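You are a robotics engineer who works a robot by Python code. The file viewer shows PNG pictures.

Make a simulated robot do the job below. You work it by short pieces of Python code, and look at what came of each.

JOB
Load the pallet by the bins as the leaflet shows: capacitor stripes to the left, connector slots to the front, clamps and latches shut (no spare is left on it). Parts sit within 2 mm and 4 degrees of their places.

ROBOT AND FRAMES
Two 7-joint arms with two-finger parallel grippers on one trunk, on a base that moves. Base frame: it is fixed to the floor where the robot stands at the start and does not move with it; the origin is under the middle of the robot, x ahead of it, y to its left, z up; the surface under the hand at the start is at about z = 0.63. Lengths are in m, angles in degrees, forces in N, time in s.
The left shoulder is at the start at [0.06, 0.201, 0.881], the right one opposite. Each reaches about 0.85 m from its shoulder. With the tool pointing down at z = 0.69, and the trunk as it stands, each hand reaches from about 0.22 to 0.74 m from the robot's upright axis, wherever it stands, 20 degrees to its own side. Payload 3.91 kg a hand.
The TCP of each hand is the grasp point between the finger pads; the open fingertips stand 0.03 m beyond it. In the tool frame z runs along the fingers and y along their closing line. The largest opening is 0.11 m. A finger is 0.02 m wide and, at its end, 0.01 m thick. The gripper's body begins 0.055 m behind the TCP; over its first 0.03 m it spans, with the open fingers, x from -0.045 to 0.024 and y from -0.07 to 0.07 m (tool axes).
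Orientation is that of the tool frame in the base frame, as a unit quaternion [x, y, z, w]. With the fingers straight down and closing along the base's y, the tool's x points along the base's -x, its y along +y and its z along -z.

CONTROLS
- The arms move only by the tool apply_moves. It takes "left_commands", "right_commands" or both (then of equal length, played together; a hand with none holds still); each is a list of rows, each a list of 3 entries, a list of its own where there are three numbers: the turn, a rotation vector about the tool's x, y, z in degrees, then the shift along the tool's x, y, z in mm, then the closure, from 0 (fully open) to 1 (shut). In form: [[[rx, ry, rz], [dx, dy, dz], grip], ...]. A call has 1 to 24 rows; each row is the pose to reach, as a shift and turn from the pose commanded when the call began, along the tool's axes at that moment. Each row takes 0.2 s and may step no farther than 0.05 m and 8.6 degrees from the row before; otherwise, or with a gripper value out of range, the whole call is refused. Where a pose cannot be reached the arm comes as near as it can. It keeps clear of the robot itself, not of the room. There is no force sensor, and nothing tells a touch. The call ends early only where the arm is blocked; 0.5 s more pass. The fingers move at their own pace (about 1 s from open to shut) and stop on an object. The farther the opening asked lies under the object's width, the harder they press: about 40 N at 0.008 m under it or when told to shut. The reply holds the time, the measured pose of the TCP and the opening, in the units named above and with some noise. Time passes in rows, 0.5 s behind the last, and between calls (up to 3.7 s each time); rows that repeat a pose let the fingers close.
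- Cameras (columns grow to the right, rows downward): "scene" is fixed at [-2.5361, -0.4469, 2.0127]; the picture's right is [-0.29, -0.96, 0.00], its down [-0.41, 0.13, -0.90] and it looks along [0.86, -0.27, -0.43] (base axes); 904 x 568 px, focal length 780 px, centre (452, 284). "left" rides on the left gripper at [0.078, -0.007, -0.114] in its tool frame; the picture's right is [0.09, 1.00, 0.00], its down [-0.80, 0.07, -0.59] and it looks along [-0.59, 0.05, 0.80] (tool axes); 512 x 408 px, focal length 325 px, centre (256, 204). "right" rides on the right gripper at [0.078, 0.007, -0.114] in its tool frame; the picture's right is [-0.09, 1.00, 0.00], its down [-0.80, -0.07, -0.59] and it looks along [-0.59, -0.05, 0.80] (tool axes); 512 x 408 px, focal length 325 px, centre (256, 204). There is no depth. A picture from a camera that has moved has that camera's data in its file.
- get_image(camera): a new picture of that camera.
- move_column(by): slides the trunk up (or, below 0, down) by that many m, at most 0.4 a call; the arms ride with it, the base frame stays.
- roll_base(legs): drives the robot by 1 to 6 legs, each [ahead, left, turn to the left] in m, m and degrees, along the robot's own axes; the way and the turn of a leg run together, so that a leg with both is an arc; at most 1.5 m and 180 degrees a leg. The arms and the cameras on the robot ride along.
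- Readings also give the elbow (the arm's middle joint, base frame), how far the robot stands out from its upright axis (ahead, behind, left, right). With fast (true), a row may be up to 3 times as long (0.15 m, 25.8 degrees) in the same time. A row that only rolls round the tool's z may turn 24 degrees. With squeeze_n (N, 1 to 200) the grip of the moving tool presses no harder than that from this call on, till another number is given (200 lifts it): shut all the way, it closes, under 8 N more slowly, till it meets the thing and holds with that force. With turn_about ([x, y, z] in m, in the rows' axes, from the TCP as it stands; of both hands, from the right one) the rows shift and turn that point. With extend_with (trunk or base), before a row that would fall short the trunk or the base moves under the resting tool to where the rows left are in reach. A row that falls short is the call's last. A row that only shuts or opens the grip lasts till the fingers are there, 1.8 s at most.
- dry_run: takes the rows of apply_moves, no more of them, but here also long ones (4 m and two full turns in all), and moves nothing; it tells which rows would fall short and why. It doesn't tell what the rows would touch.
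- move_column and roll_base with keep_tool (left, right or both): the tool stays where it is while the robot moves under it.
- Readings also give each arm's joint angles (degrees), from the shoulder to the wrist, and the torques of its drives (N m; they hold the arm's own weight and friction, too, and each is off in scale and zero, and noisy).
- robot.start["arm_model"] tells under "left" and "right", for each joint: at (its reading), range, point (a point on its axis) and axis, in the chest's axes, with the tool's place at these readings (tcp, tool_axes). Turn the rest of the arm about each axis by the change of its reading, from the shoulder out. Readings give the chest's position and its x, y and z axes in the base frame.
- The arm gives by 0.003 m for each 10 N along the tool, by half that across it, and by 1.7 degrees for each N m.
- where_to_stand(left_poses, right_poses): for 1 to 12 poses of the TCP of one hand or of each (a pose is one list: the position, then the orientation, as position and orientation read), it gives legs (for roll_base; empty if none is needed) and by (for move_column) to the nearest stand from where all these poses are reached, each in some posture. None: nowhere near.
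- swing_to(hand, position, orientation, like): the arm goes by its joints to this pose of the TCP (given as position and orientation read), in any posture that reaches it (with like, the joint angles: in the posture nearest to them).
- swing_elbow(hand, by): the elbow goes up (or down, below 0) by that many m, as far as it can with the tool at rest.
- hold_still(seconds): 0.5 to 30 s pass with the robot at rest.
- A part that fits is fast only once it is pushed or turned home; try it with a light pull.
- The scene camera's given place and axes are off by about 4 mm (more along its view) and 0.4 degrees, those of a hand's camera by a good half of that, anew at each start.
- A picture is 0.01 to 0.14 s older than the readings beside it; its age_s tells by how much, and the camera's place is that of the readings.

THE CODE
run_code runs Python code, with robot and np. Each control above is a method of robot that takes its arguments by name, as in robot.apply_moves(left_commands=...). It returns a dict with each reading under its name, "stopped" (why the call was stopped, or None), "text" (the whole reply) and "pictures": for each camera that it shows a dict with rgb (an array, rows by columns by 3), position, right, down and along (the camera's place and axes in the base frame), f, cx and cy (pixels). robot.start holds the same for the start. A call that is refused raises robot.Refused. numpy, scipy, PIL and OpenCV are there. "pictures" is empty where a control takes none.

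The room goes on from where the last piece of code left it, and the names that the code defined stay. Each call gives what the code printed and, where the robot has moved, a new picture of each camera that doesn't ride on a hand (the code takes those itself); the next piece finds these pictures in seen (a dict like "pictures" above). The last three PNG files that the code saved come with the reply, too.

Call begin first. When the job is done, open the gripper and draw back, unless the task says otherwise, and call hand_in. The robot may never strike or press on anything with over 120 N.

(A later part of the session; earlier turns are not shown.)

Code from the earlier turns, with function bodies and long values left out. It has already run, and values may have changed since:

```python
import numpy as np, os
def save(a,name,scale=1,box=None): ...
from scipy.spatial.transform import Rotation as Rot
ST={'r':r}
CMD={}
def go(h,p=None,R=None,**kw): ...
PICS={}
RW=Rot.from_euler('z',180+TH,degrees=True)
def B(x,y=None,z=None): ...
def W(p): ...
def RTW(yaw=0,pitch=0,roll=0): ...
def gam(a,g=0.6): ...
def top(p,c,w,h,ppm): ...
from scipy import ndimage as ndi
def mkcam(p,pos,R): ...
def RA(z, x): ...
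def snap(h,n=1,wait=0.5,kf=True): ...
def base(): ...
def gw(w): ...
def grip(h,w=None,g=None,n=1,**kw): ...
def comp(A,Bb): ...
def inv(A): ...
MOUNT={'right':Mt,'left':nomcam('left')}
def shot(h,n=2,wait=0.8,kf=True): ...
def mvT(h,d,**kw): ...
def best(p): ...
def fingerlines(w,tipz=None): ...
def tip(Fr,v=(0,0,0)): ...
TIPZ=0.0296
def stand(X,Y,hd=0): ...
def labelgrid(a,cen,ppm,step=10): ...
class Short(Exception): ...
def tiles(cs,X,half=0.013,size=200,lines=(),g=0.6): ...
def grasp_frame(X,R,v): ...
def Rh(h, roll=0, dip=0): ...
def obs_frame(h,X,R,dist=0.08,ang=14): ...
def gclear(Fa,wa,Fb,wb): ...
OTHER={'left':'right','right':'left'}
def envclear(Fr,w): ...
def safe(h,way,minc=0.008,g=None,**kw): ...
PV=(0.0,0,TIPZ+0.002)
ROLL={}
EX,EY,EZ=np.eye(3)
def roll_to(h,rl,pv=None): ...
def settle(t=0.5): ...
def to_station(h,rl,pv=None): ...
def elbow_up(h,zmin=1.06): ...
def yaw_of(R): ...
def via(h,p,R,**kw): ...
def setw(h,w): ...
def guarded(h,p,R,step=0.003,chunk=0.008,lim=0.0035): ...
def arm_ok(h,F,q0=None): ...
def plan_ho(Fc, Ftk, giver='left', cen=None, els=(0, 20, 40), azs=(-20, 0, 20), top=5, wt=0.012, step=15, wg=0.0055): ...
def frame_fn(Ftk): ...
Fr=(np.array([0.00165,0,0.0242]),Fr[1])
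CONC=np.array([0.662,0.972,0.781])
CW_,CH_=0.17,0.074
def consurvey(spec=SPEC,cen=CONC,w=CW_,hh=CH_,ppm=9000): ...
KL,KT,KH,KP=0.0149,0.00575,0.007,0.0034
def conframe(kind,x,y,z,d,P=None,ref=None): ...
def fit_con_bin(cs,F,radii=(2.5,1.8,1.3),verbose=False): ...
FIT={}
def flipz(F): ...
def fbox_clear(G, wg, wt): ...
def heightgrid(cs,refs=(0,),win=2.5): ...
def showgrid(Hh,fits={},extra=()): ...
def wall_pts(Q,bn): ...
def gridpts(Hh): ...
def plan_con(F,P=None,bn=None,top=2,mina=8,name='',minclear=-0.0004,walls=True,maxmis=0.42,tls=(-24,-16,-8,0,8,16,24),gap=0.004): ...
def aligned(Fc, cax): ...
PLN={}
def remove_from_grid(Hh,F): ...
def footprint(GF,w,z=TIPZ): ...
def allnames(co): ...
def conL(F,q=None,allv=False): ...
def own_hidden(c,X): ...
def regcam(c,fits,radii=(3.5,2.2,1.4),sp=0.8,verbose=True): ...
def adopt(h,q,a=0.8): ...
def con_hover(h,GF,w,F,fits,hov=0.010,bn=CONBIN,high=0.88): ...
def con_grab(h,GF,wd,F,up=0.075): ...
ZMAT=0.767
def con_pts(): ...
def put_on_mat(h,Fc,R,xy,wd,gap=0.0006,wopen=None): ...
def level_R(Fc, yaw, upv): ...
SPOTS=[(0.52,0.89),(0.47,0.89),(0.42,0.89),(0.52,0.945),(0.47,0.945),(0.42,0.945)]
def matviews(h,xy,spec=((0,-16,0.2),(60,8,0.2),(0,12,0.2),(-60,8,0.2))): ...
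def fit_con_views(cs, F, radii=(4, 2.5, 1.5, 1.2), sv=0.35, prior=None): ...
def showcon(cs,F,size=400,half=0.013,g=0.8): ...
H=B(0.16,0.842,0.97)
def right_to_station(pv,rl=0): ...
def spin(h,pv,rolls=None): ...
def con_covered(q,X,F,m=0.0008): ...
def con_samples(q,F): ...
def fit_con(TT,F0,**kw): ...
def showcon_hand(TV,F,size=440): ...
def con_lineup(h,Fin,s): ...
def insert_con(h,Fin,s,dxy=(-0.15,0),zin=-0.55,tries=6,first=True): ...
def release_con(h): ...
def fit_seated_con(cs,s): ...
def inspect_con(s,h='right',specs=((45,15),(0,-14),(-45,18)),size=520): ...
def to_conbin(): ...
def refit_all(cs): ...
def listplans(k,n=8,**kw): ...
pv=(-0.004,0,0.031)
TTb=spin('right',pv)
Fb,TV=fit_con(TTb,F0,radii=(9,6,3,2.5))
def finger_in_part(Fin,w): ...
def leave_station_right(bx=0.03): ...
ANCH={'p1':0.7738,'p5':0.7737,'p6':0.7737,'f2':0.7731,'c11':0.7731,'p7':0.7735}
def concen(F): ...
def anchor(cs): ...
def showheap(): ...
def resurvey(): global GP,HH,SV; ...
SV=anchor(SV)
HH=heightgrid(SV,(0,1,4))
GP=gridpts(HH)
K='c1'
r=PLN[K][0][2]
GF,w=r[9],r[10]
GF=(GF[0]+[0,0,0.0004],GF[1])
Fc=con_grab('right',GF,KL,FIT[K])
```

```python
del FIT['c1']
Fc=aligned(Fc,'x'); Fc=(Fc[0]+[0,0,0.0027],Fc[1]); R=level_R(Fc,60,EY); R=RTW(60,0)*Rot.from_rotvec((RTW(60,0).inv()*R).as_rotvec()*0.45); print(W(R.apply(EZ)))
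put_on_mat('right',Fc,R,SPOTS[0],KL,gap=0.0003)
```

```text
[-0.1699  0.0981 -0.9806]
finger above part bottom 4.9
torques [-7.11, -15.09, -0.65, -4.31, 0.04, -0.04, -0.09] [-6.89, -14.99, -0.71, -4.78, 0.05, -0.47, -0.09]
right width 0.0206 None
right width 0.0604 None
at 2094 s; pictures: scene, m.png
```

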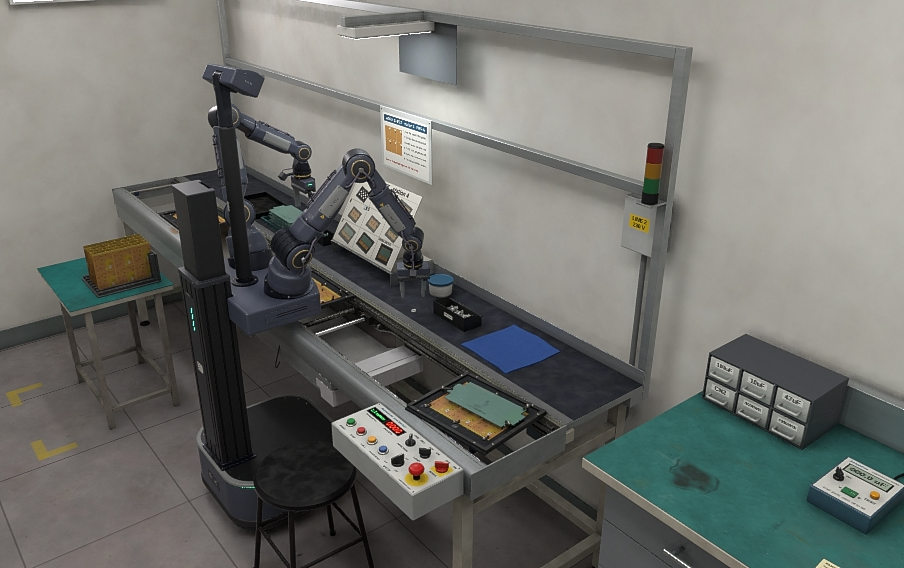

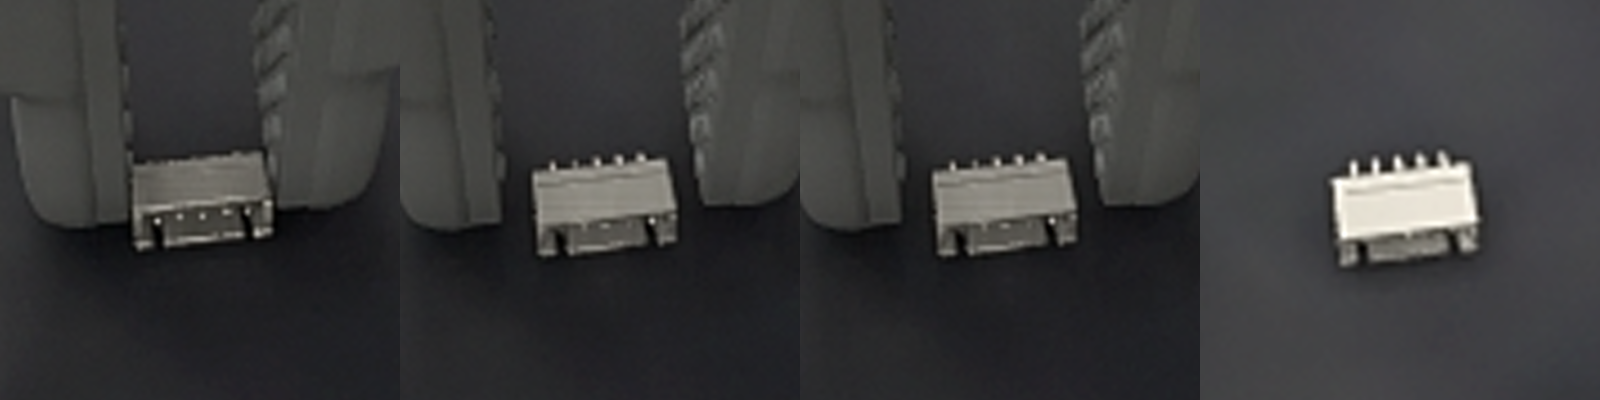

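```python
cs=matviews('right',SPOTS[0],((60,-10,0.2),(60,12,0.2),(-20,8,0.2),(-70,8,0.2)))
def flatframe(xy,pins,backup=True):
    z=-np.array([pins[0],pins[1],0.]); z/=np.linalg.norm(z); y=np.array([0,0,1.])*(1 if backup else -1); R=RA(z,np.cross(y,z)); return B(xy[0],xy[1],ZMAT+KT/2)-R.apply([0,0,KH/2]),R
def blobxy(c,xy,z=ZMAT+0.004,rad=0.02):
    a=top(c,np.array([xy[0],xy[1],z]),2*rad,2*rad,5000).astype(float).mean(-1); m=a>(np.median(a)+0.45*(np.percentile(a,99)-np.median(a))); m=ndi.binary_opening(m,iterations=4)
    lab,n=ndi.label(m); k=np.argmin([np.hypot(*(np.array(ndi.center_of_mass(lab==i+1))-rad*5000)) for i in range(n)]); v,u=ndi.center_of_mass(lab==k+1); return xy[0]+u/5000-rad,xy[1]-v/5000+rad
xy=blobxy(cs[0],SPOTS[0]); print(xy)
flatprior=lambda F:np.r_[F[1].apply(EY)[:2]/0.01,(concen(F)[2]-ZMAT-KT/2+0.0003)/0.0004]
F,cs2=fit_con_views(cs,flatframe(xy,(-0.87,0.5)),prior=flatprior); save(showcon(cs2,F),'m.png')
def base_grip(F,sg,d=0.0032,lift=0.0008):
    R=RA((0,0,-1),W(F[1].apply(EZ))*sg); return grasp_frame(F[0],R,(sg*(0.0103-d),0,TIPZ-(KT/2-lift)))
def top_grip(sg,dep=0.003,edge=0.0005): return np.array([sg*(0.0103-edge),0,TIPZ-dep+KH]),Rot.from_euler('x' if sg>0 else 'y',180,degrees=True)
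for sg in (1,-1):
    GF=base_grip(F,sg); Fc=comp(inv(GF),F); print('yaw',yaw_of(GF[1]))
    for s2 in (1,-1):
        G=comp(top_grip(s2),inv(Fc)); print('  ',s2,'gap',round(fbox_clear(G,0.0144,0.0095)*1e3,1),round(gclear((np.zeros(3),Rot.identity()),0.0095,G,0.0144)*1e3,1))
```

```text
(np.float64(0.5206650440917108), np.float64(0.8898344973544974))
n 209 res 0.1 bias 0.09 origin [518.  891.4 769.8] lowest 766.9 x [0.479 0.878 0.002] z [ 0.878 -0.479 -0.001] shifts [[-0.3, 0.0, -0.0], [-0.3, 0.1, 0.1], [0.2, 0.0, -0.1], [0.3, -0.1, -0.1]]
yaw 61.370244733671
   1 gap 1.2 0.9
   -1 gap 1.2 0.9
yaw -118.62975526632901
   1 gap 1.2 0.9
   -1 gap 1.2 0.9
at 2105 s; pictures: scene, m.png
```

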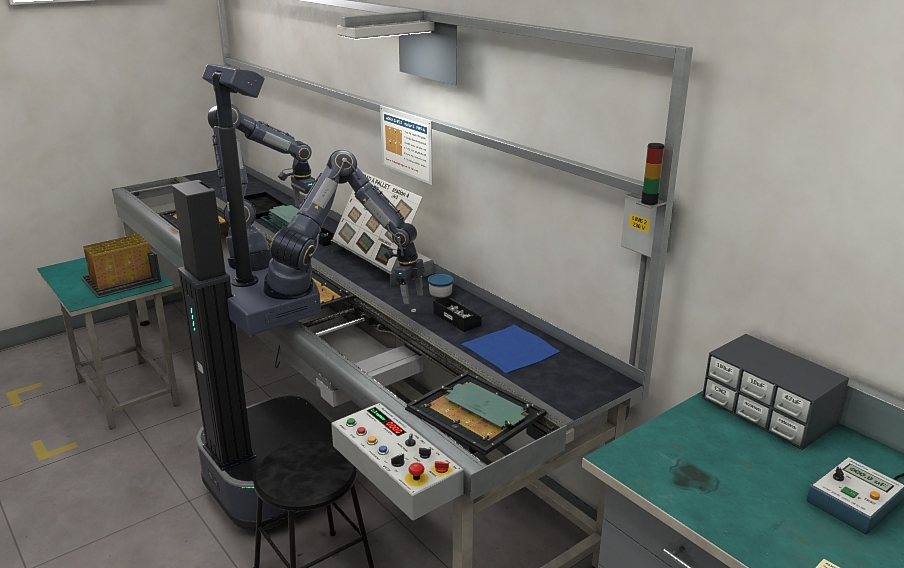

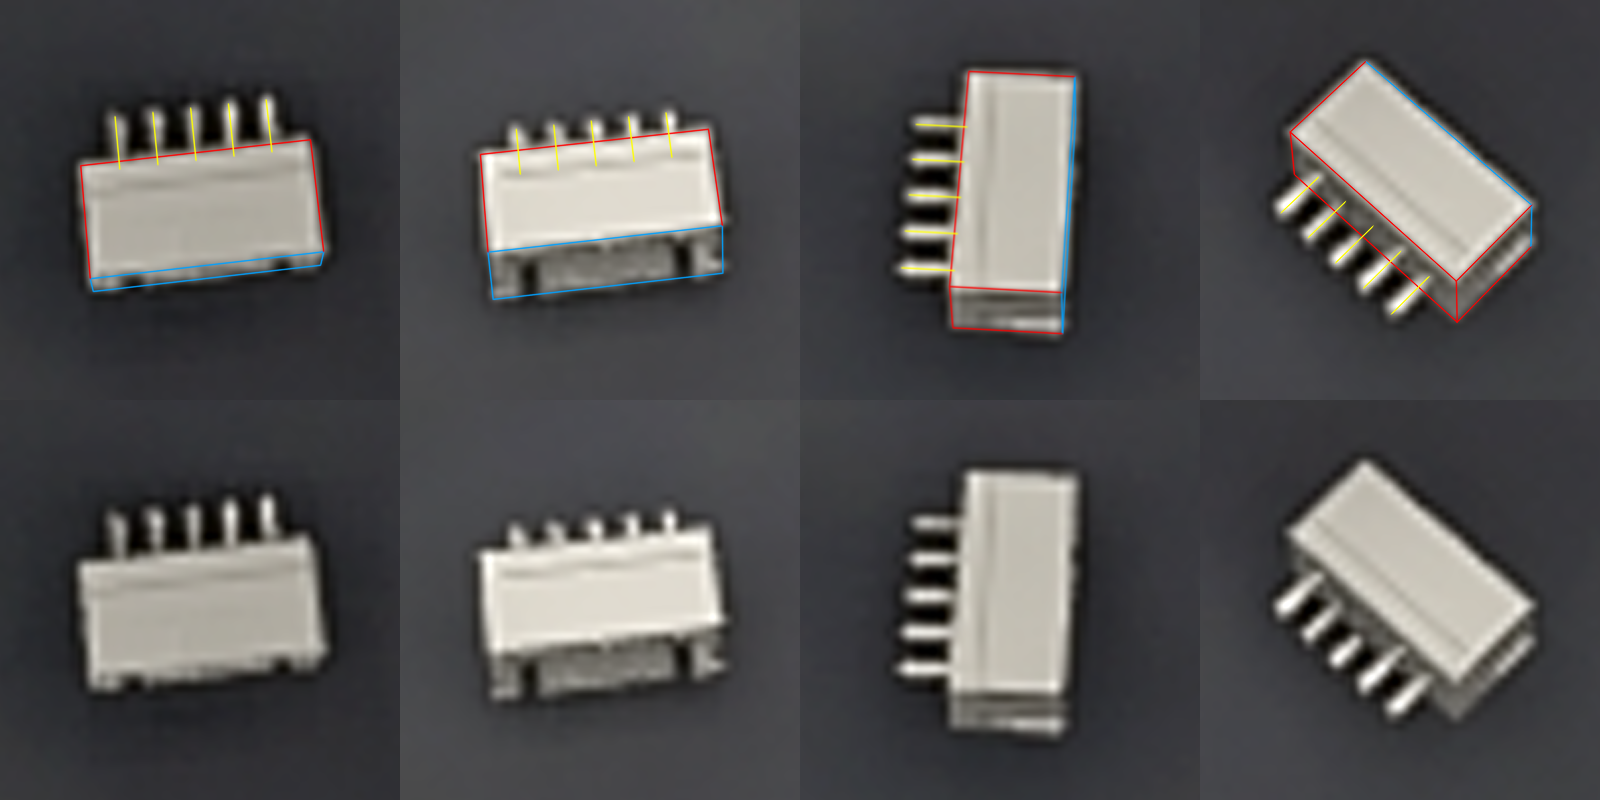

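```python
def land(h,GF,F,tol=0.3,tries=5):
    for k in range(tries):
        guarded(h,GF[0],GF[1],0.002,0.005); c=regcam(shot(h,2,0.6,kf=False),[F],radii=(2.5,1.5),sp=0.5,verbose=False); e=GF[1].inv().apply(tip(c['tool'])-tip(GF))*1e3; print('landed',e.round(2))
        if abs(e[0])<tol and abs(e[1])<0.6 and abs(e[2])<0.7: return
        adopt(h,c,0.4); go(h,GF[0]+[0,0,0.002],GF[1])
    guarded(h,GF[0],GF[1],0.002,0.005)
GF=base_grip(F,1,0.003,0.0009)
con_hover('right',GF,0.019,F,[F],bn=None,high=0.84,hov=0.008); land('right',GF,F)
Fc=con_grab('right',GF,KL,F); print(Fc[0])
```

```text
reach True 50 [ -1.  48. -26. 102.  -1.  27. -77.] wall 1000.0
right width 0.019 None
regcam n 32 res 0.09 shift [ 0.34  0.18 -0.17]
regcam n 32 res 0.1 shift [ 0.13  0.29 -0.69]
landed [-0.12 -0.74  0.21]
landed [ 0.03 -0.21  0.26]
code104:12: RuntimeWarning: invalid value encountered in divide
  go(h,p0+(p-p0)*i/n,R,step=step); d=pose(h)[0]-CMD[h][0]; back=(p0-p)/np.linalg.norm(p0-p)
at depth err [-0.1 -0.2  1.1 -0.2 -0.1  0.2] [-7.56, -14.96, -1.47, -4.21, -0.04, -0.12, -0.09]
right width 0.014 None
lifted width 0.014
[ 0.0073 -0.      0.0276]
at 2130 s; pictures: scene, m.png
```

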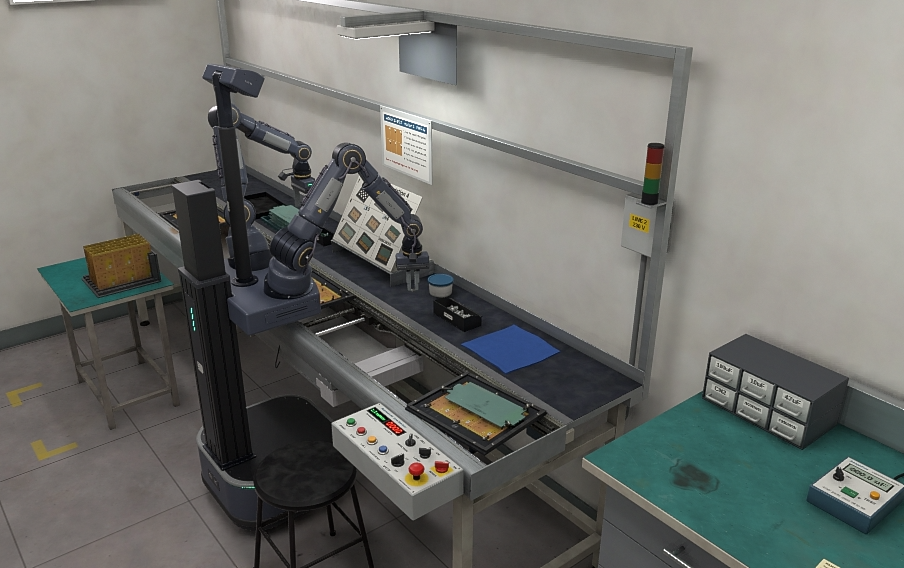

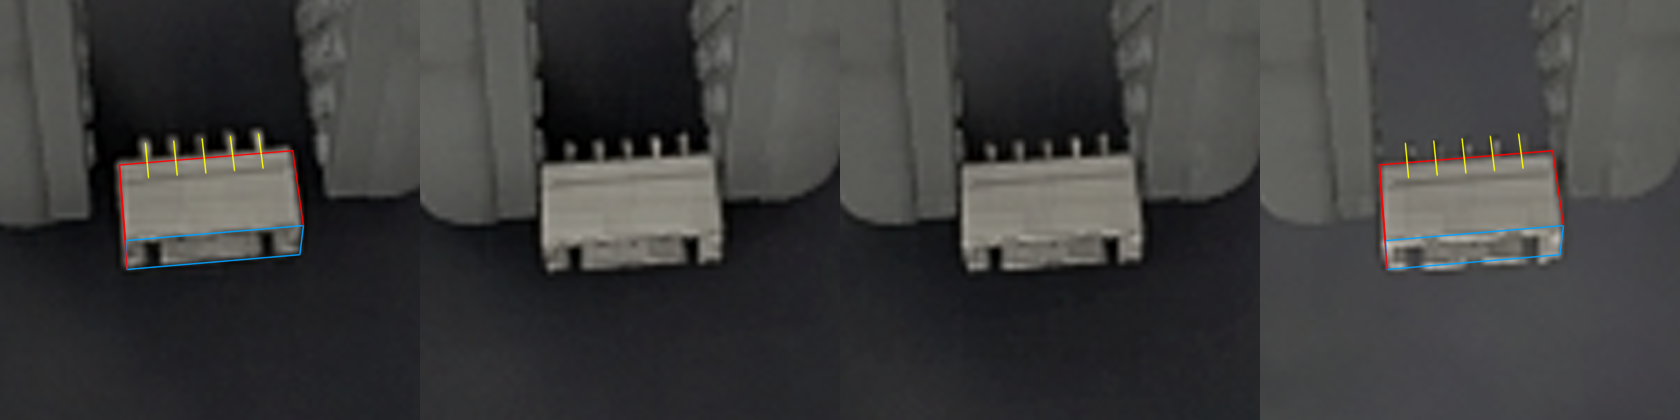

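```python
pv=(0.007,0,0.028); right_to_station(pv); TTb=spin('right',pv,(163.4,118,73.4,-16.6,-106.6))
Fr,TV=fit_con(TTb,Fc,radii=(8,5,3,2.5)); save(showcon_hand(TV,Fr),'m.png')
def plan_ho(Fc,Ftk,giver='left',cen=None,els=(0,20,40),azs=(-20,0,20),top=5,wt=0.012,step=15,wg=0.0055):
    taker=OTHER[giver]; cen=H if cen is None else cen; s=1 if taker=='left' else -1; res=[]
    G=comp(Ftk,inv(Fc)); I=(np.zeros(3),Rot.identity()); print('hand gap',round(gclear(I,wt,G,wg)*1e3,1),round(gclear(I,0.0055,G,wg+0.006)*1e3,1))
    for el in els:
        for az in azs:
            for rl in (np.arange(-105,166,step) if taker=='right' else np.arange(-165,106,step)):
                Rt=RW*Rot.from_euler('z',az*-s,degrees=True)*RW.inv()*Rh(taker,rl,el); Ft=grasp_frame(cen,Rt,Ftk[0]); Fg=comp(Ft,G); zg=W(Fg[1].apply(EZ))
                if zg[2]>0.25 or zg[1]<-0.35 or zg[0]*s>0.2: continue
                en=min(envclear(Ft,wt),envclear(Fg,wg))
                if en<0.012: continue
                o1,m1,e1,q1=arm_ok(taker,Ft,[0,50,0,100,0,40,0])
                if not o1: continue
                o2,m2,e2,q2=arm_ok(giver,Fg,[0,50,0,100,0,40,0])
                if not o2: continue
                res.append((min(m1,m2,25)+min(e1[2]-0.95,e2[2]-0.95,0.1)*100+min(en,0.04)*200-abs(az)*0.1-el*0.05,el,az,rl,m1,m2,e1[2],e2[2],en,Ft,Fg,q1,q2))
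    res.sort(key=lambda r:-r[0])
    for r in res[:top]: print('score %.1f el %d az %d roll %d margins %.0f %.0f elbows %.2f %.2f env %.3f'%r[:9],'giver z',W(r[10][1].apply(EZ)).round(2),'x',W(r[10][1].apply(EX)).round(2),r[11].round(),r[12].round())
    return res
for s2 in (1,-1): HO=plan_ho(Fr,top_grip(s2),giver='right',els=(0,),azs=(0,),wt=0.0095,wg=0.014,top=4)
```

```text
base [ 0.17    0.3848 -0.2   ] None
REFUSED clearance hands 6.2 env 90.8
Traceback (most recent call last):
  File "code201", line 1, in <module>
    pv=(0.007,0,0.028); right_to_station(pv); TTb=spin('right',pv,(163.4,118,73.4,-16.6,-106.6))
                                                  ~~~~^^^^^^^^^^^^^^^^^^^^^^^^^^^^^^^^^^^^^^^^^^
  File "code179", line 9, in spin
    for rl in rolls: TT+=turntable(h,[rl],pv=pv,obs=False); elbow_up(h,1.0)
                         ~~~~~~~~~^^^^^^^^^^^^^^^^^^^^^^^^
  File "code82", line 12, in turntable
    safe(h,way,astep=8); ROLL[h]=rl
    ~~~~^^^^^^^^^^^^^^^
  File "code81", line 30, in safe
    if cl<minc or en<0.008: print('REFUSED clearance hands %.1f env %.1f'%(cl*1e3,en*1e3)); raise Short()
                                                                                            ^^^^^^^^^^^^^
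Short
at 2152 s; pictures: scene
```

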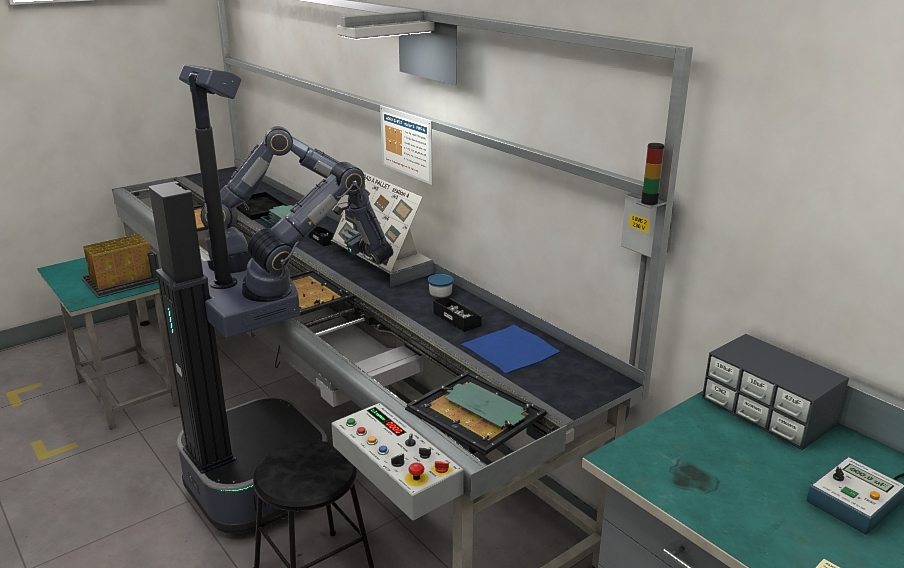

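```python
print(ROLL); go('left',CMD['left'][0]+B(0,0,0.004)+B(0,0.002,0))
Fo=obs_frame('left',H,RTW(0,1),0.087,16); safe('left',[Fo],minc=0.005)
TTb=spin('right',pv,(-106.6,-16.6,73.4,118,163.4))
Fr,TV=fit_con(TTb,Fc,radii=(8,5,3,2.5)); save(showcon_hand(TV,Fr),'m.png')
def plan_ho(Fc,Ftk,giver='left',cen=None,els=(0,20,40),azs=(-20,0,20),top=5,wt=0.012,step=15,wg=0.0055):
    taker=OTHER[giver]; cen=H if cen is None else cen; s=1 if taker=='left' else -1; res=[]
    G=comp(Ftk,inv(Fc)); I=(np.zeros(3),Rot.identity()); print('hand gap',round(gclear(I,wt,G,wg)*1e3,1),round(gclear(I,0.0055,G,wg+0.006)*1e3,1))
    for el in els:
        for az in azs:
            for rl in (np.arange(-105,166,step) if taker=='right' else np.arange(-165,106,step)):
                Rt=RW*Rot.from_euler('z',az*-s,degrees=True)*RW.inv()*Rh(taker,rl,el); Ft=grasp_frame(cen,Rt,Ftk[0]); Fg=comp(Ft,G); zg=W(Fg[1].apply(EZ))
                if zg[2]>0.25 or zg[1]<-0.35 or zg[0]*s>0.2: continue
                en=min(envclear(Ft,wt),envclear(Fg,wg))
                if en<0.012: continue
                o1,m1,e1,q1=arm_ok(taker,Ft,[0,50,0,100,0,40,0])
                if not o1: continue
                o2,m2,e2,q2=arm_ok(giver,Fg,[0,50,0,100,0,40,0])
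                if not o2: continue
                res.append((min(m1,m2,25)+min(e1[2]-0.95,e2[2]-0.95,0.1)*100+min(en,0.04)*200-abs(az)*0.1-el*0.05,el,az,rl,m1,m2,e1[2],e2[2],en,Ft,Fg,q1,q2))
    res.sort(key=lambda r:-r[0])
    for r in res[:top]: print('score %.1f el %d az %d roll %d margins %.0f %.0f elbows %.2f %.2f env %.3f'%r[:9],'giver z',W(r[10][1].apply(EZ)).round(2),'x',W(r[10][1].apply(EX)).round(2),r[11].round(),r[12].round())
    return res
for s2 in (1,-1): HO=plan_ho(Fr,top_grip(s2),giver='right',els=(0,),azs=(0,),wt=0.0095,wg=0.014,top=4)
```

```text
{'left': -16.6, 'right': 73.4}
{'fs': (21, 0.08), 'ft': (36, 0.15), 'cs': (78, 0.07), 'fi': (47, 0.16)} bias [ 2.55  0.37  0.   -2.05] shift [[-0.05, 0.75], [0.18, 0.05], [0.06, 0.02], [0.08, 0.37], [0.15, 0.7]]
origin [ 8.19 -0.08 26.17] axis [0.9991 0.0407 0.0111] x [ 0.041 -0.998 -0.038] lead tips [ 4.69 -0.23 26.14]
hand gap 1.3 1.1
score 43.0 el 0 az 0 roll -15 margins 52 37 elbows 1.15 1.32 env 0.102 giver z [-0.01 -0.22 -0.97] x [-1.   -0.04  0.02] [ 39.  62.  40. 100.  43.  54. -31.] [-49.  53. -37.  77.  16.  78. 103.]
score 43.0 el 0 az 0 roll 0 margins 52 56 elbows 1.14 1.35 env 0.093 giver z [-0.01  0.04 -1.  ] x [-1.   -0.04  0.01] [ 41.  62.  42. 100.  40.  53. -44.] [-61.  48. -46.  90.  16.  59. 103.]
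score 43.0 el 0 az 0 roll 15 margins 52 49 elbows 1.13 1.36 env 0.089 giver z [-0.01  0.3  -0.96] x [-1.   -0.04 -0.  ] [ 43.  64.  45. 100.  37.  51. -56.] [-74.  48. -56. 103.  21.  41. 101.]
score 43.0 el 0 az 0 roll 30 margins 52 38 elbows 1.12 1.34 env 0.090 giver z [-0.01  0.53 -0.85] x [-1.   -0.04 -0.01] [ 45.  66.  49. 100.  32.  49. -68.] [-87.  54. -66. 114.  36.  24.  91.]
hand gap 1.3 1.1
score 43.0 el 0 az 0 roll -165 margins 47 49 elbows 1.22 1.36 env 0.070 giver z [-0.01  0.3  -0.96] x [-1.   -0.04 -0.  ] [ 22.  53.  16. 100.  62.  68. 107.] [-74.  48. -56. 103.  21.  41. 101.]
score 43.0 el 0 az 0 roll -150 margins 49 38 elbows 1.21 1.34 env 0.088 giver z [-0.01  0.53 -0.85] x [-1.   -0.04 -0.01] [ 25.  54.  20. 100.  60.  66.  94.] [-87.  54. -66. 114.  36.  24.  91.]
score 43.0 el 0 az 0 roll -135 margins 51 29 elbows 1.21 1.37 env 0.103 giver z [-0.01  0.73 -0.68] x [-1.   -0.04 -0.02] [ 27.  54.  23. 101.  58.  64.  80.] [-50.  34.  -8. 123.  82. -38.  33.]
score 40.6 el 0 az 0 roll -120 margins 51 23 elbows 1.20 1.35 env 0.109 giver z [-0.01  0.88 -0.47] x [-1.   -0.03 -0.03] [ 30.  54.  26. 101.  56.  62.  66.] [-37.  42.  10. 129.  58. -64.  53.]
at 2172 s; pictures: scene, m.png
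```

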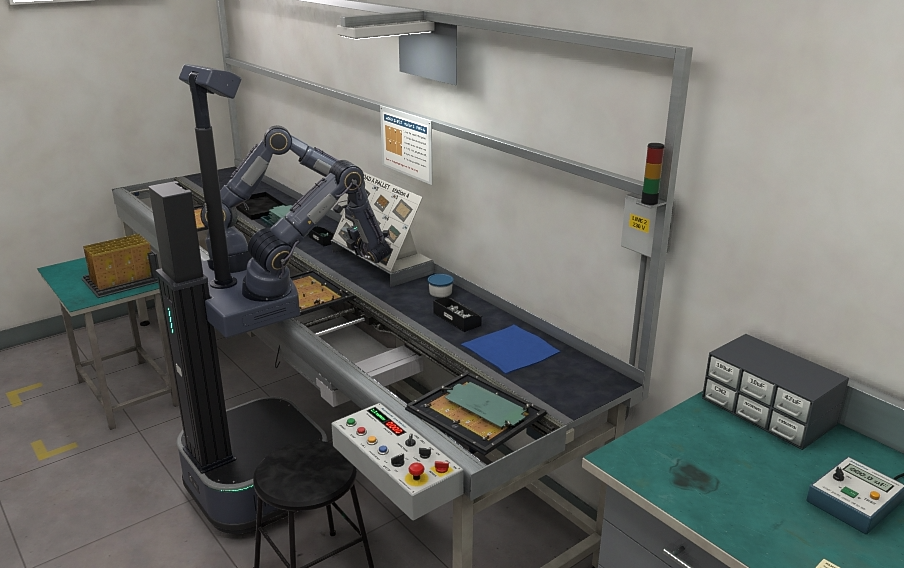

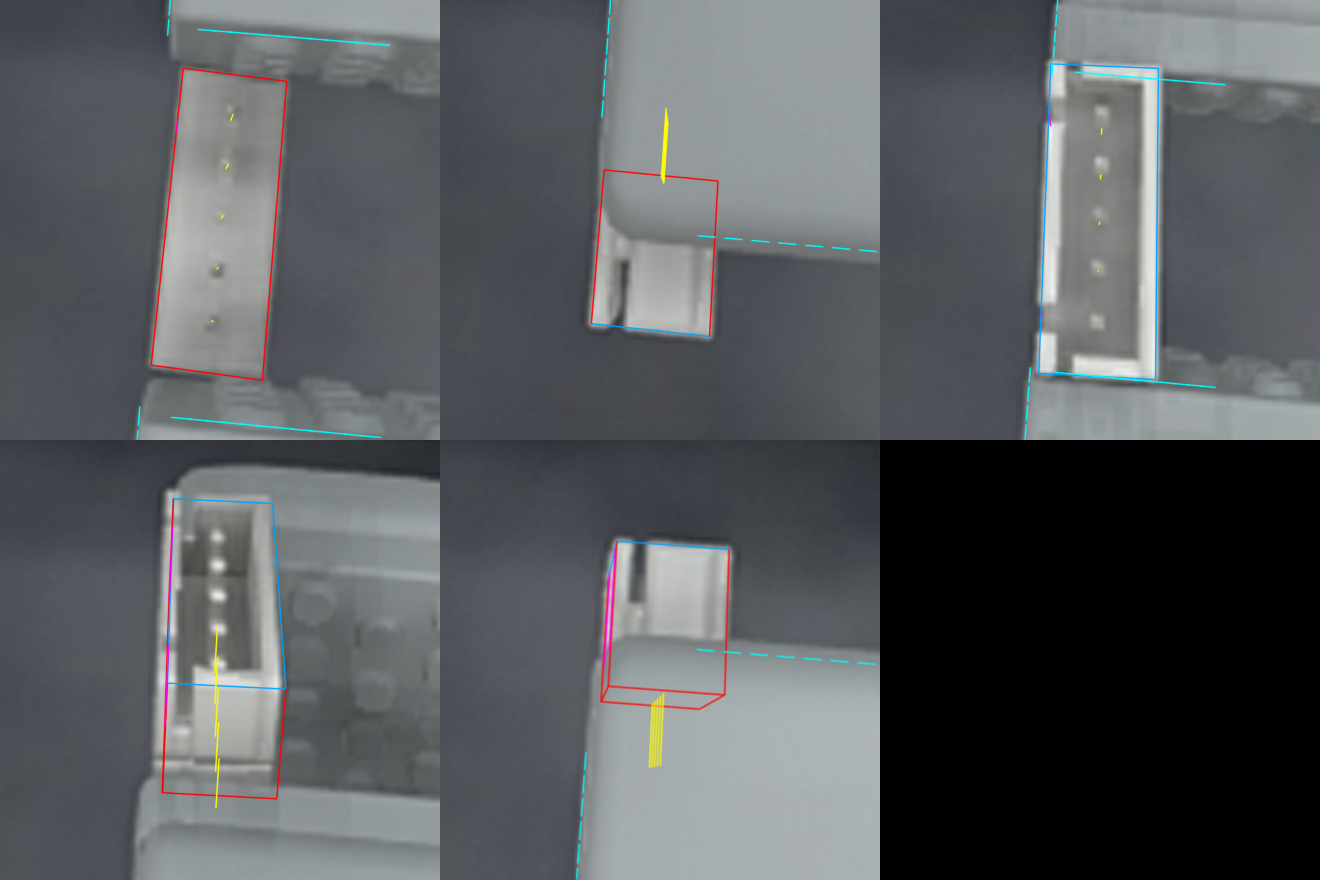

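```python
def con_approach(Fr,Ftk,rl=-165,back=0.006):
    fr=frame_fn(Ftk); Ft=grasp_frame(H,Rh('left',rl,0),Ftk[0]); Fg=comp(Ft,comp(Ftk,inv(Fr))); xg=W(Fg[1].apply(EX)); print('giver z',W(Fg[1].apply(EZ)).round(2),'x',xg.round(2))
    safe('left',[(CMD['left'][0]+B(-0.17,-0.03,0.03),CMD['left'][1])],minc=0.005); setw('left',0.010)
    r0=90 if xg[0]<0 else -60; roll_to('right',r0,pv); elbow_up('right')
    safe('right',[grasp_frame(H,Rh('right',r0,45),pv),Fg],step=0.02,astep=6); elbow_up('right'); print(ST['r']['right_joint angles'])
    Fw=comp(best(snap('right')),Fr)
    safe('left',[grasp_frame(H+B(-0.15,0,0),Rh('left',0,30),PV),grasp_frame(H+B(-0.13,0,0),Rh('left',rl/2,10),PV),grasp_frame(H+B(-0.09,0,0),Rh('left',rl,0),PV),fr(Fw,back=0.05)],step=0.025); elbow_up('left'); snap('left')
    safe('left',[fr(Fw,back=0.025)],step=0.012); snap('left')
    safe('left',[fr(Fw,back=back)],minc=0.003,step=0.006); ROLL['left']=rl
    return Fw,fr
def ho_look(Fw,Fr,giver='right'):
    taker=OTHER[giver]; cg=shot(giver,2,0.6,kf=False); ct=shot(taker,2,0.0,kf=False); PICS['g']=cg; PICS['t']=ct
    Fw=comp(cg['tool'],Fr); o=[]
    for c in (cg,ct):
        fl=[(cc['tool'][0]+cc['tool'][1].apply(l),(0,255,255)) for cc in (cg,ct) if cc is not c for l in fingerlines(cc['w'])]
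        o.append(np.vstack([tiles([c],concen(Fw),0.016,600,conL(Fw,c)+fl,g=0.8),tiles([c],concen(Fw),0.016,600,g=0.8)]))
    save(np.hstack(o),'m.png'); return Fw
Ftk=top_grip(-1,0.0034); Fw,fr=con_approach(Fr,Ftk); Fw=ho_look(Fw,Fr)
```

```text
giver z [-0.01  0.3  -0.96] x [-1.   -0.04 -0.  ]
left width 0.0105 None
[-78.0, 53.9, -64.2, 102.8, 32.1, 43.9, 91.8]
at 2194 s; pictures: scene, m.png
```

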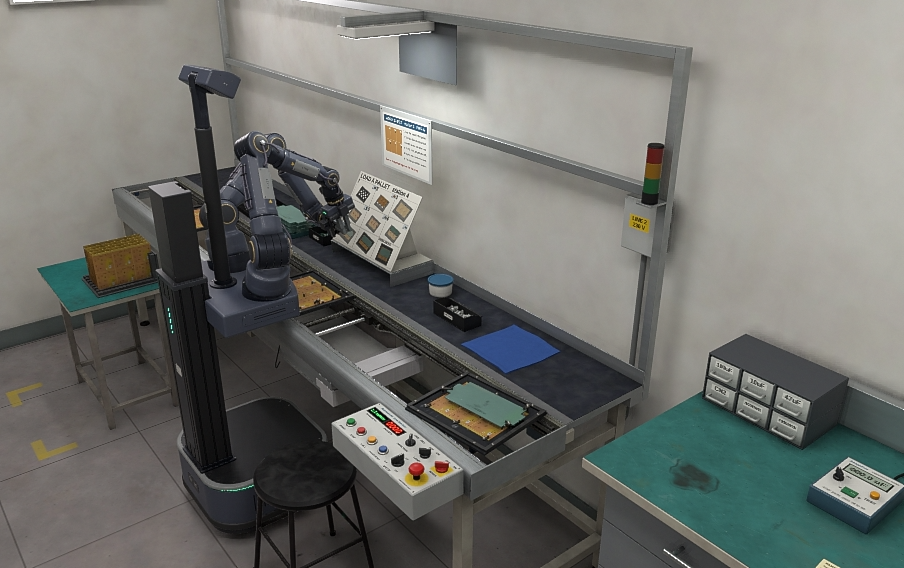

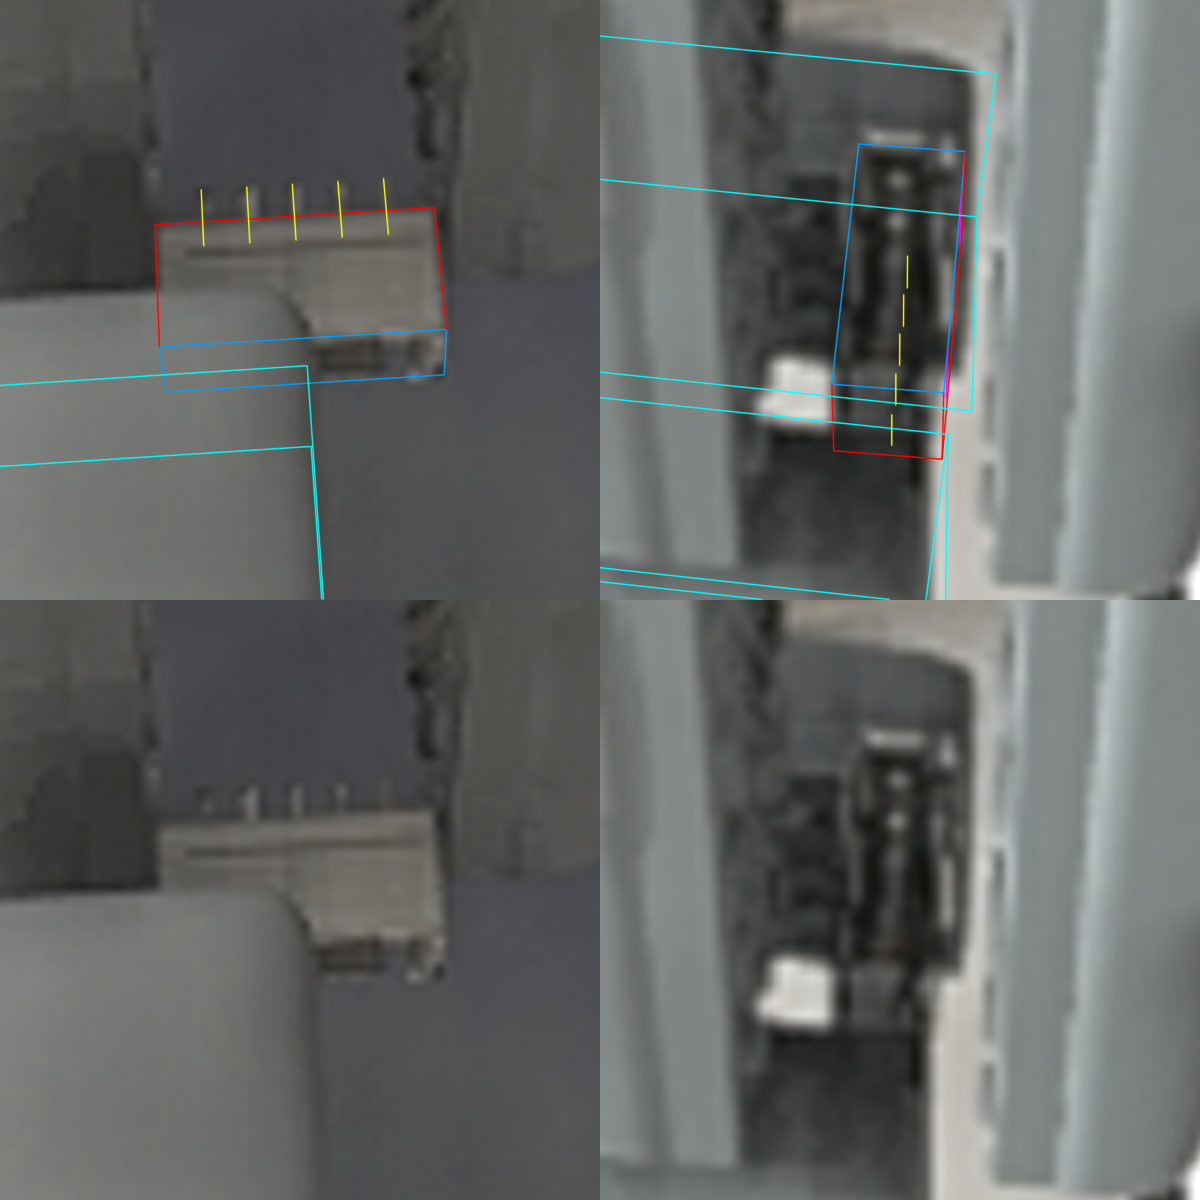

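```python
def con_take(Fw,fr,back,wg,away,taker='left'):
    giver=OTHER[taker]
    safe(taker,[fr(Fw,back=back)],minc=0.0005,step=0.002); settle(); PICS['t0']=shot(giver,1,0,kf=False)
    grip(taker,KT-0.0018,squeeze_n=9); settle(0.8); w=ST['r'][taker+'_width']; PICS['t1']=shot(giver,1,0,kf=False)
    if not 0.0047<w<0.0068: print('bad width',w); raise Short()
    grip(giver,wg+0.0055); settle(); print('giver open',ST['r'][giver+'_width'])
    if ST['r'][giver+'_width']<wg+0.003: raise Short()
    PICS['t2']=shot(giver,1,0,kf=False)
    mvT(giver,away,step=0.002); mvT(giver,(0,0,-12),step=0.004); mvT(giver,(0,0,-50),step=0.02); setw(giver,0.014); print('held',ST['r'][taker+'_width'])
    save(np.hstack([tiles([PICS[k]],concen(Fw),0.016,450,g=0.8) for k in ('t0','t1','t2')]),'m2.png')
def to_observer3(o,dist=0.085):
    Fo=obs_frame(o,H,RTW(0,1),dist,16); s=1 if o=='right' else -1; p=CMD[o]
    safe(o,[(p[0]+B(0.10*s,0,0.0),p[1])]); via(o,Fo[0]+B(0.14*s,-0.02,0.03),Fo[1],step=0.03); return Fo
con_take(Fw,fr,0.0005,0.0145,(-4,0,0))
Fo=to_observer3('right'); pv=(-0.007,0,0.032); to_station('left',ROLL['left'],pv); elbow_up('left'); safe('right',[Fo],g=gw(0.014))
TTl=spin('left',pv,(-163.4,-118,-73.4,-28,16.6,61.6,106.6))
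Fl,TV=fit_con(TTl,Ftk); save(showcon_hand(TV,Fl),'m.png')
```

```text
left width 0.0051 None
right width 0.0203 None
giver open 0.0203
right width 0.0142 None
held 0.0052
{'fs': (21, 0.2), 'ft': (33, 0.25), 'ld': (108, 0.07), 'fi': (48, 0.15), 'cs': (166, 0.15)} bias [ 2.02  0.   -0.   -1.24] shift [[0.63, -0.1], [0.21, -0.25], [0.31, -0.45], [0.19, -0.06], [0.45, -0.59], [0.49, -0.55], [0.54, -0.23]]
origin [-10.12   0.11  33.06] axis [ 0.0015 -0.0282 -0.9996] x [-1.    -0.002 -0.001] lead tips [-10.13   0.21  36.56]
at 2225 s; pictures: scene, m2.png, m.png
```

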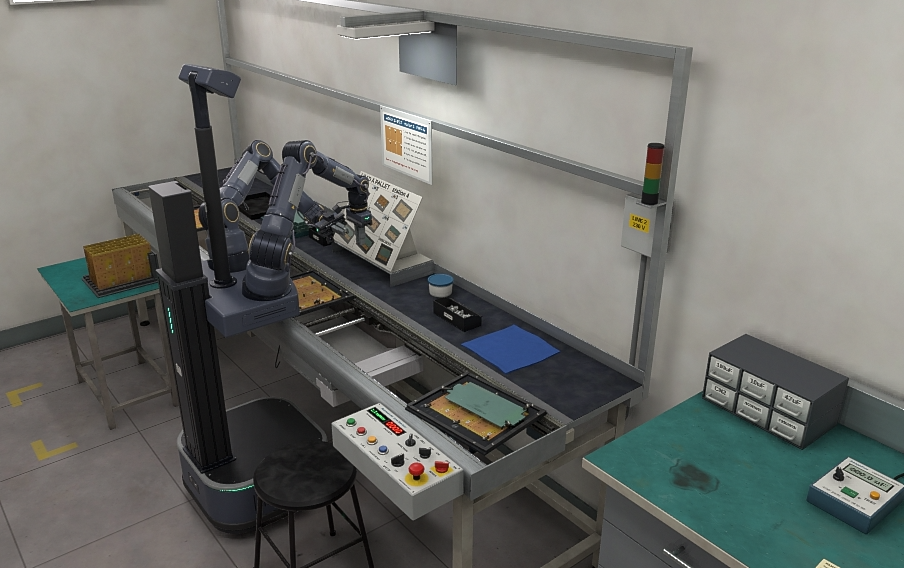

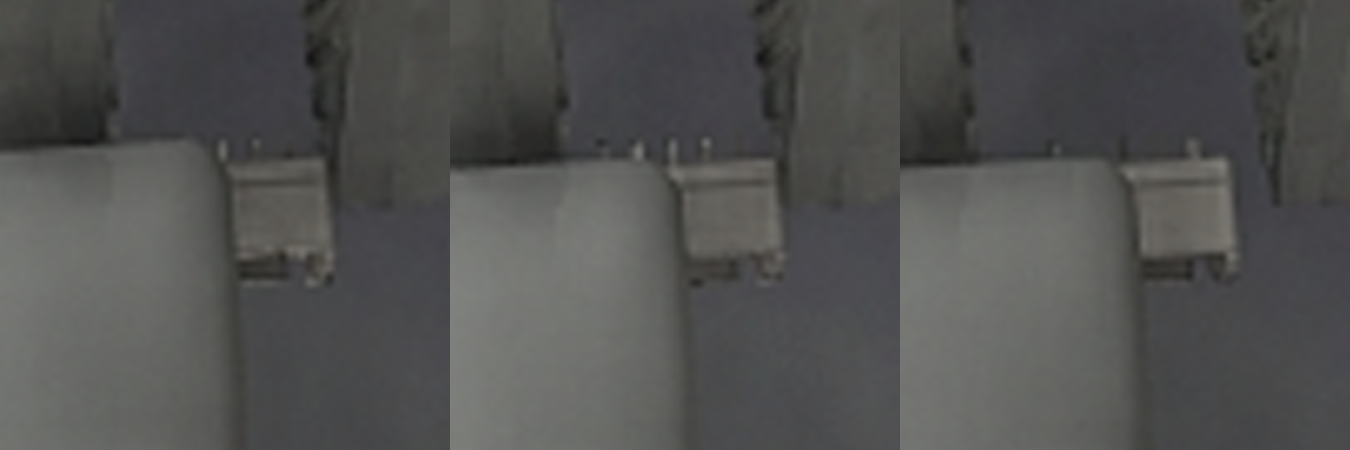

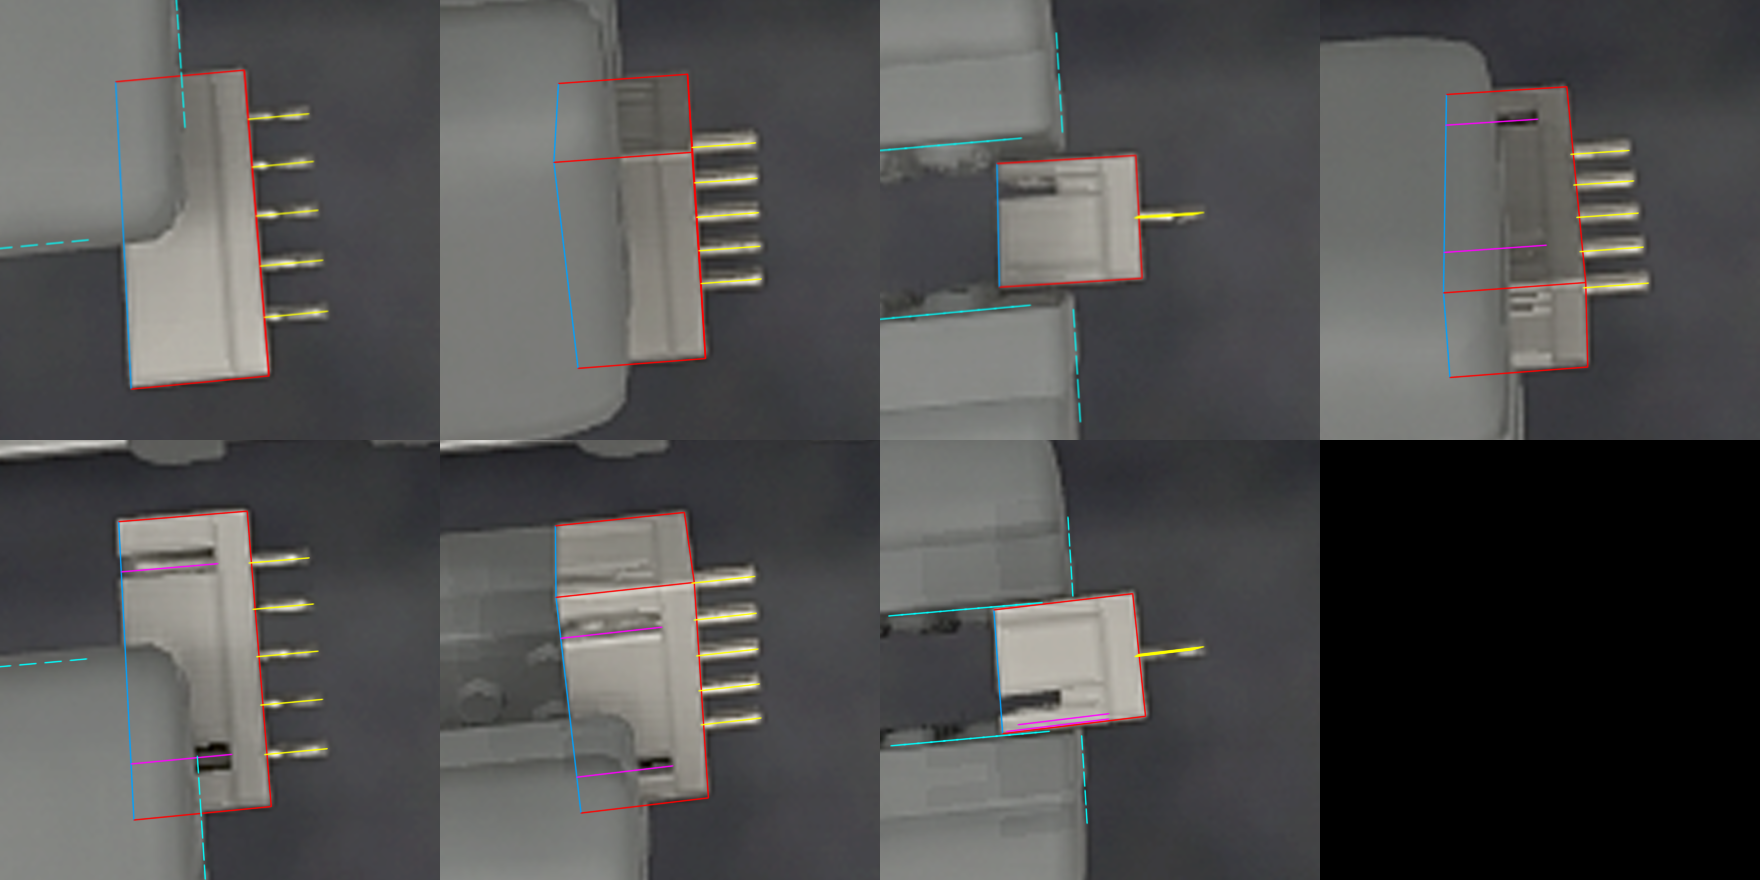

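```python
def leave_station_left(bx=0.14):
    Fo=CMD['right']; b=base(); safe('right',[(Fo[0]+B(0.15,-0.05,0.08),Fo[1])],minc=0.005); safe('right',[(B(b[0]+0.36,b[1]+0.36,1.02),RTW(0,0))],g=0); elbow_up('right',1.2); roll_to('left',-16.6,pv)
    safe('left',[(H+B(-0.10,-0.02,0.02),Rh('left',0,35)),(B(W(H)[0]-0.06,0.82,0.95),RTW(-90,0))],step=0.025); elbow_up('left',1.15); stand(bx,0.27)
leave_station_left(0.17); S=(1,1); c=con_lineup('left',Fl,S); print(ST['r']['left_joint angles'])
```

```text
base [ 0.1691  0.2716 -0.4   ] None
 tips [ 0.32 -1.32 21.35] rot [-0.   -0.12  0.1 ] n 41 w 0.0052
  servo tips [ 0.33 -1.3  21.33] rot [-0.02 -0.13  0.09] n 41 w 0.0052
  servo tips [-0.65  0.35 10.26] rot [ 0.07 -0.11  0.12] n 38 w 0.0052
  servo tips [-0.26  0.36  9.86] rot [ 0.08 -0.17  0.12] n 38 w 0.0052
[-32.4, 67.4, -5.5, 82.1, -16.7, 43.4, -46.0]
at 2248 s; pictures: scene, m.png
```

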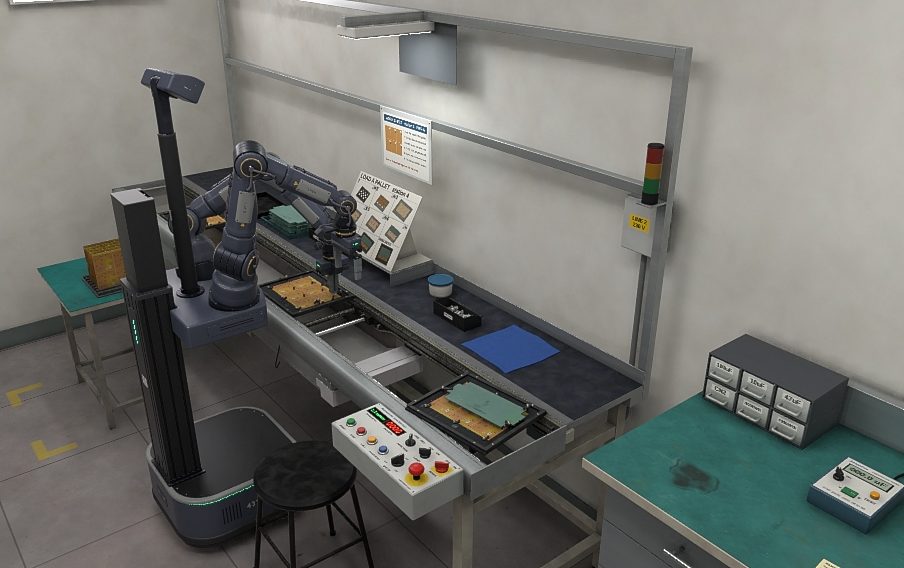

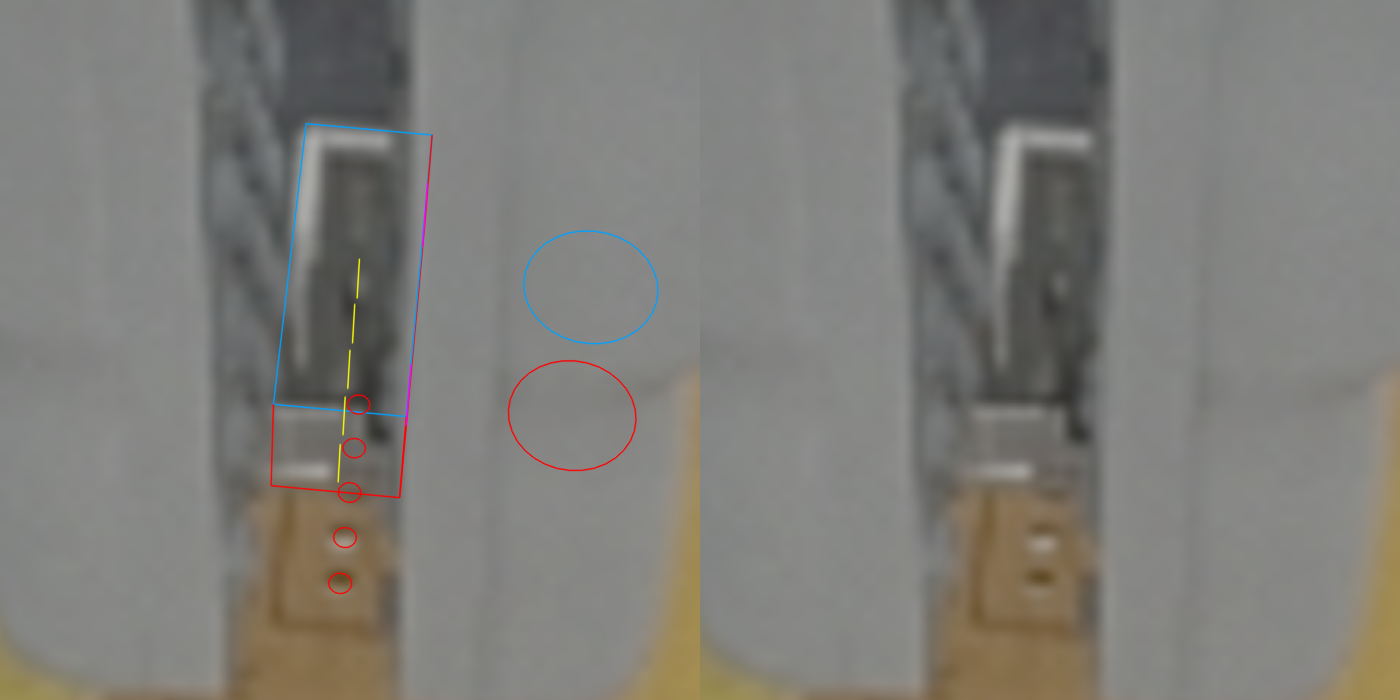

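```python
ok,e=insert_con('left',Fl,S,dxy=(0,0))
```

```text
feed 2.5 tips [0.15 0.1  3.11] rot [ 0.04 -0.1   0.11] n 36 w 0.0052
     torques [-5.14, -17.32, 1.23, -3.79, 0.12, 0.01, -0.02]
  up   tips [0.33 0.14 1.4 ] rot [ 0.03 -0.17  0.11] n 35 w 0.0052
  peck tips [ 0.19 -0.38  0.16] rot [-0.   -0.13  0.1 ] n 35 w 0.0052
  up   tips [ 0.38 -0.36  1.49] rot [ 0.05 -0.17  0.11] n 35 w 0.0052
  peck tips [-0.38 -0.07 -0.9 ] rot [ 0.01 -0.13  0.2 ] n 35 w 0.0052
feed -2.3 tips [-0.02  0.11 -2.44] rot [ 0.03 -0.14  0.2 ] n 35 w 0.0052
     torques [-5.41, -16.96, 1.22, -3.38, 0.07, 0.08, -0.07]
feed -3.4 tips [ 0.14  0.14 -3.13] rot [ 0.03 -0.13  0.2 ] n 35 w 0.0052
     torques [-5.6, -17.02, 1.42, -3.37, 0.1, 0.06, -0.03]
feed -4.4 tips [ 0.21  0.18 -3.15] rot [ 0.05 -0.11  0.2 ] n 35 w 0.0052
     torques [-4.74, -15.87, 1.04, -3.3, 0.13, -0.11, 0.02]
True
at 2258 s; pictures: scene, m.png
```

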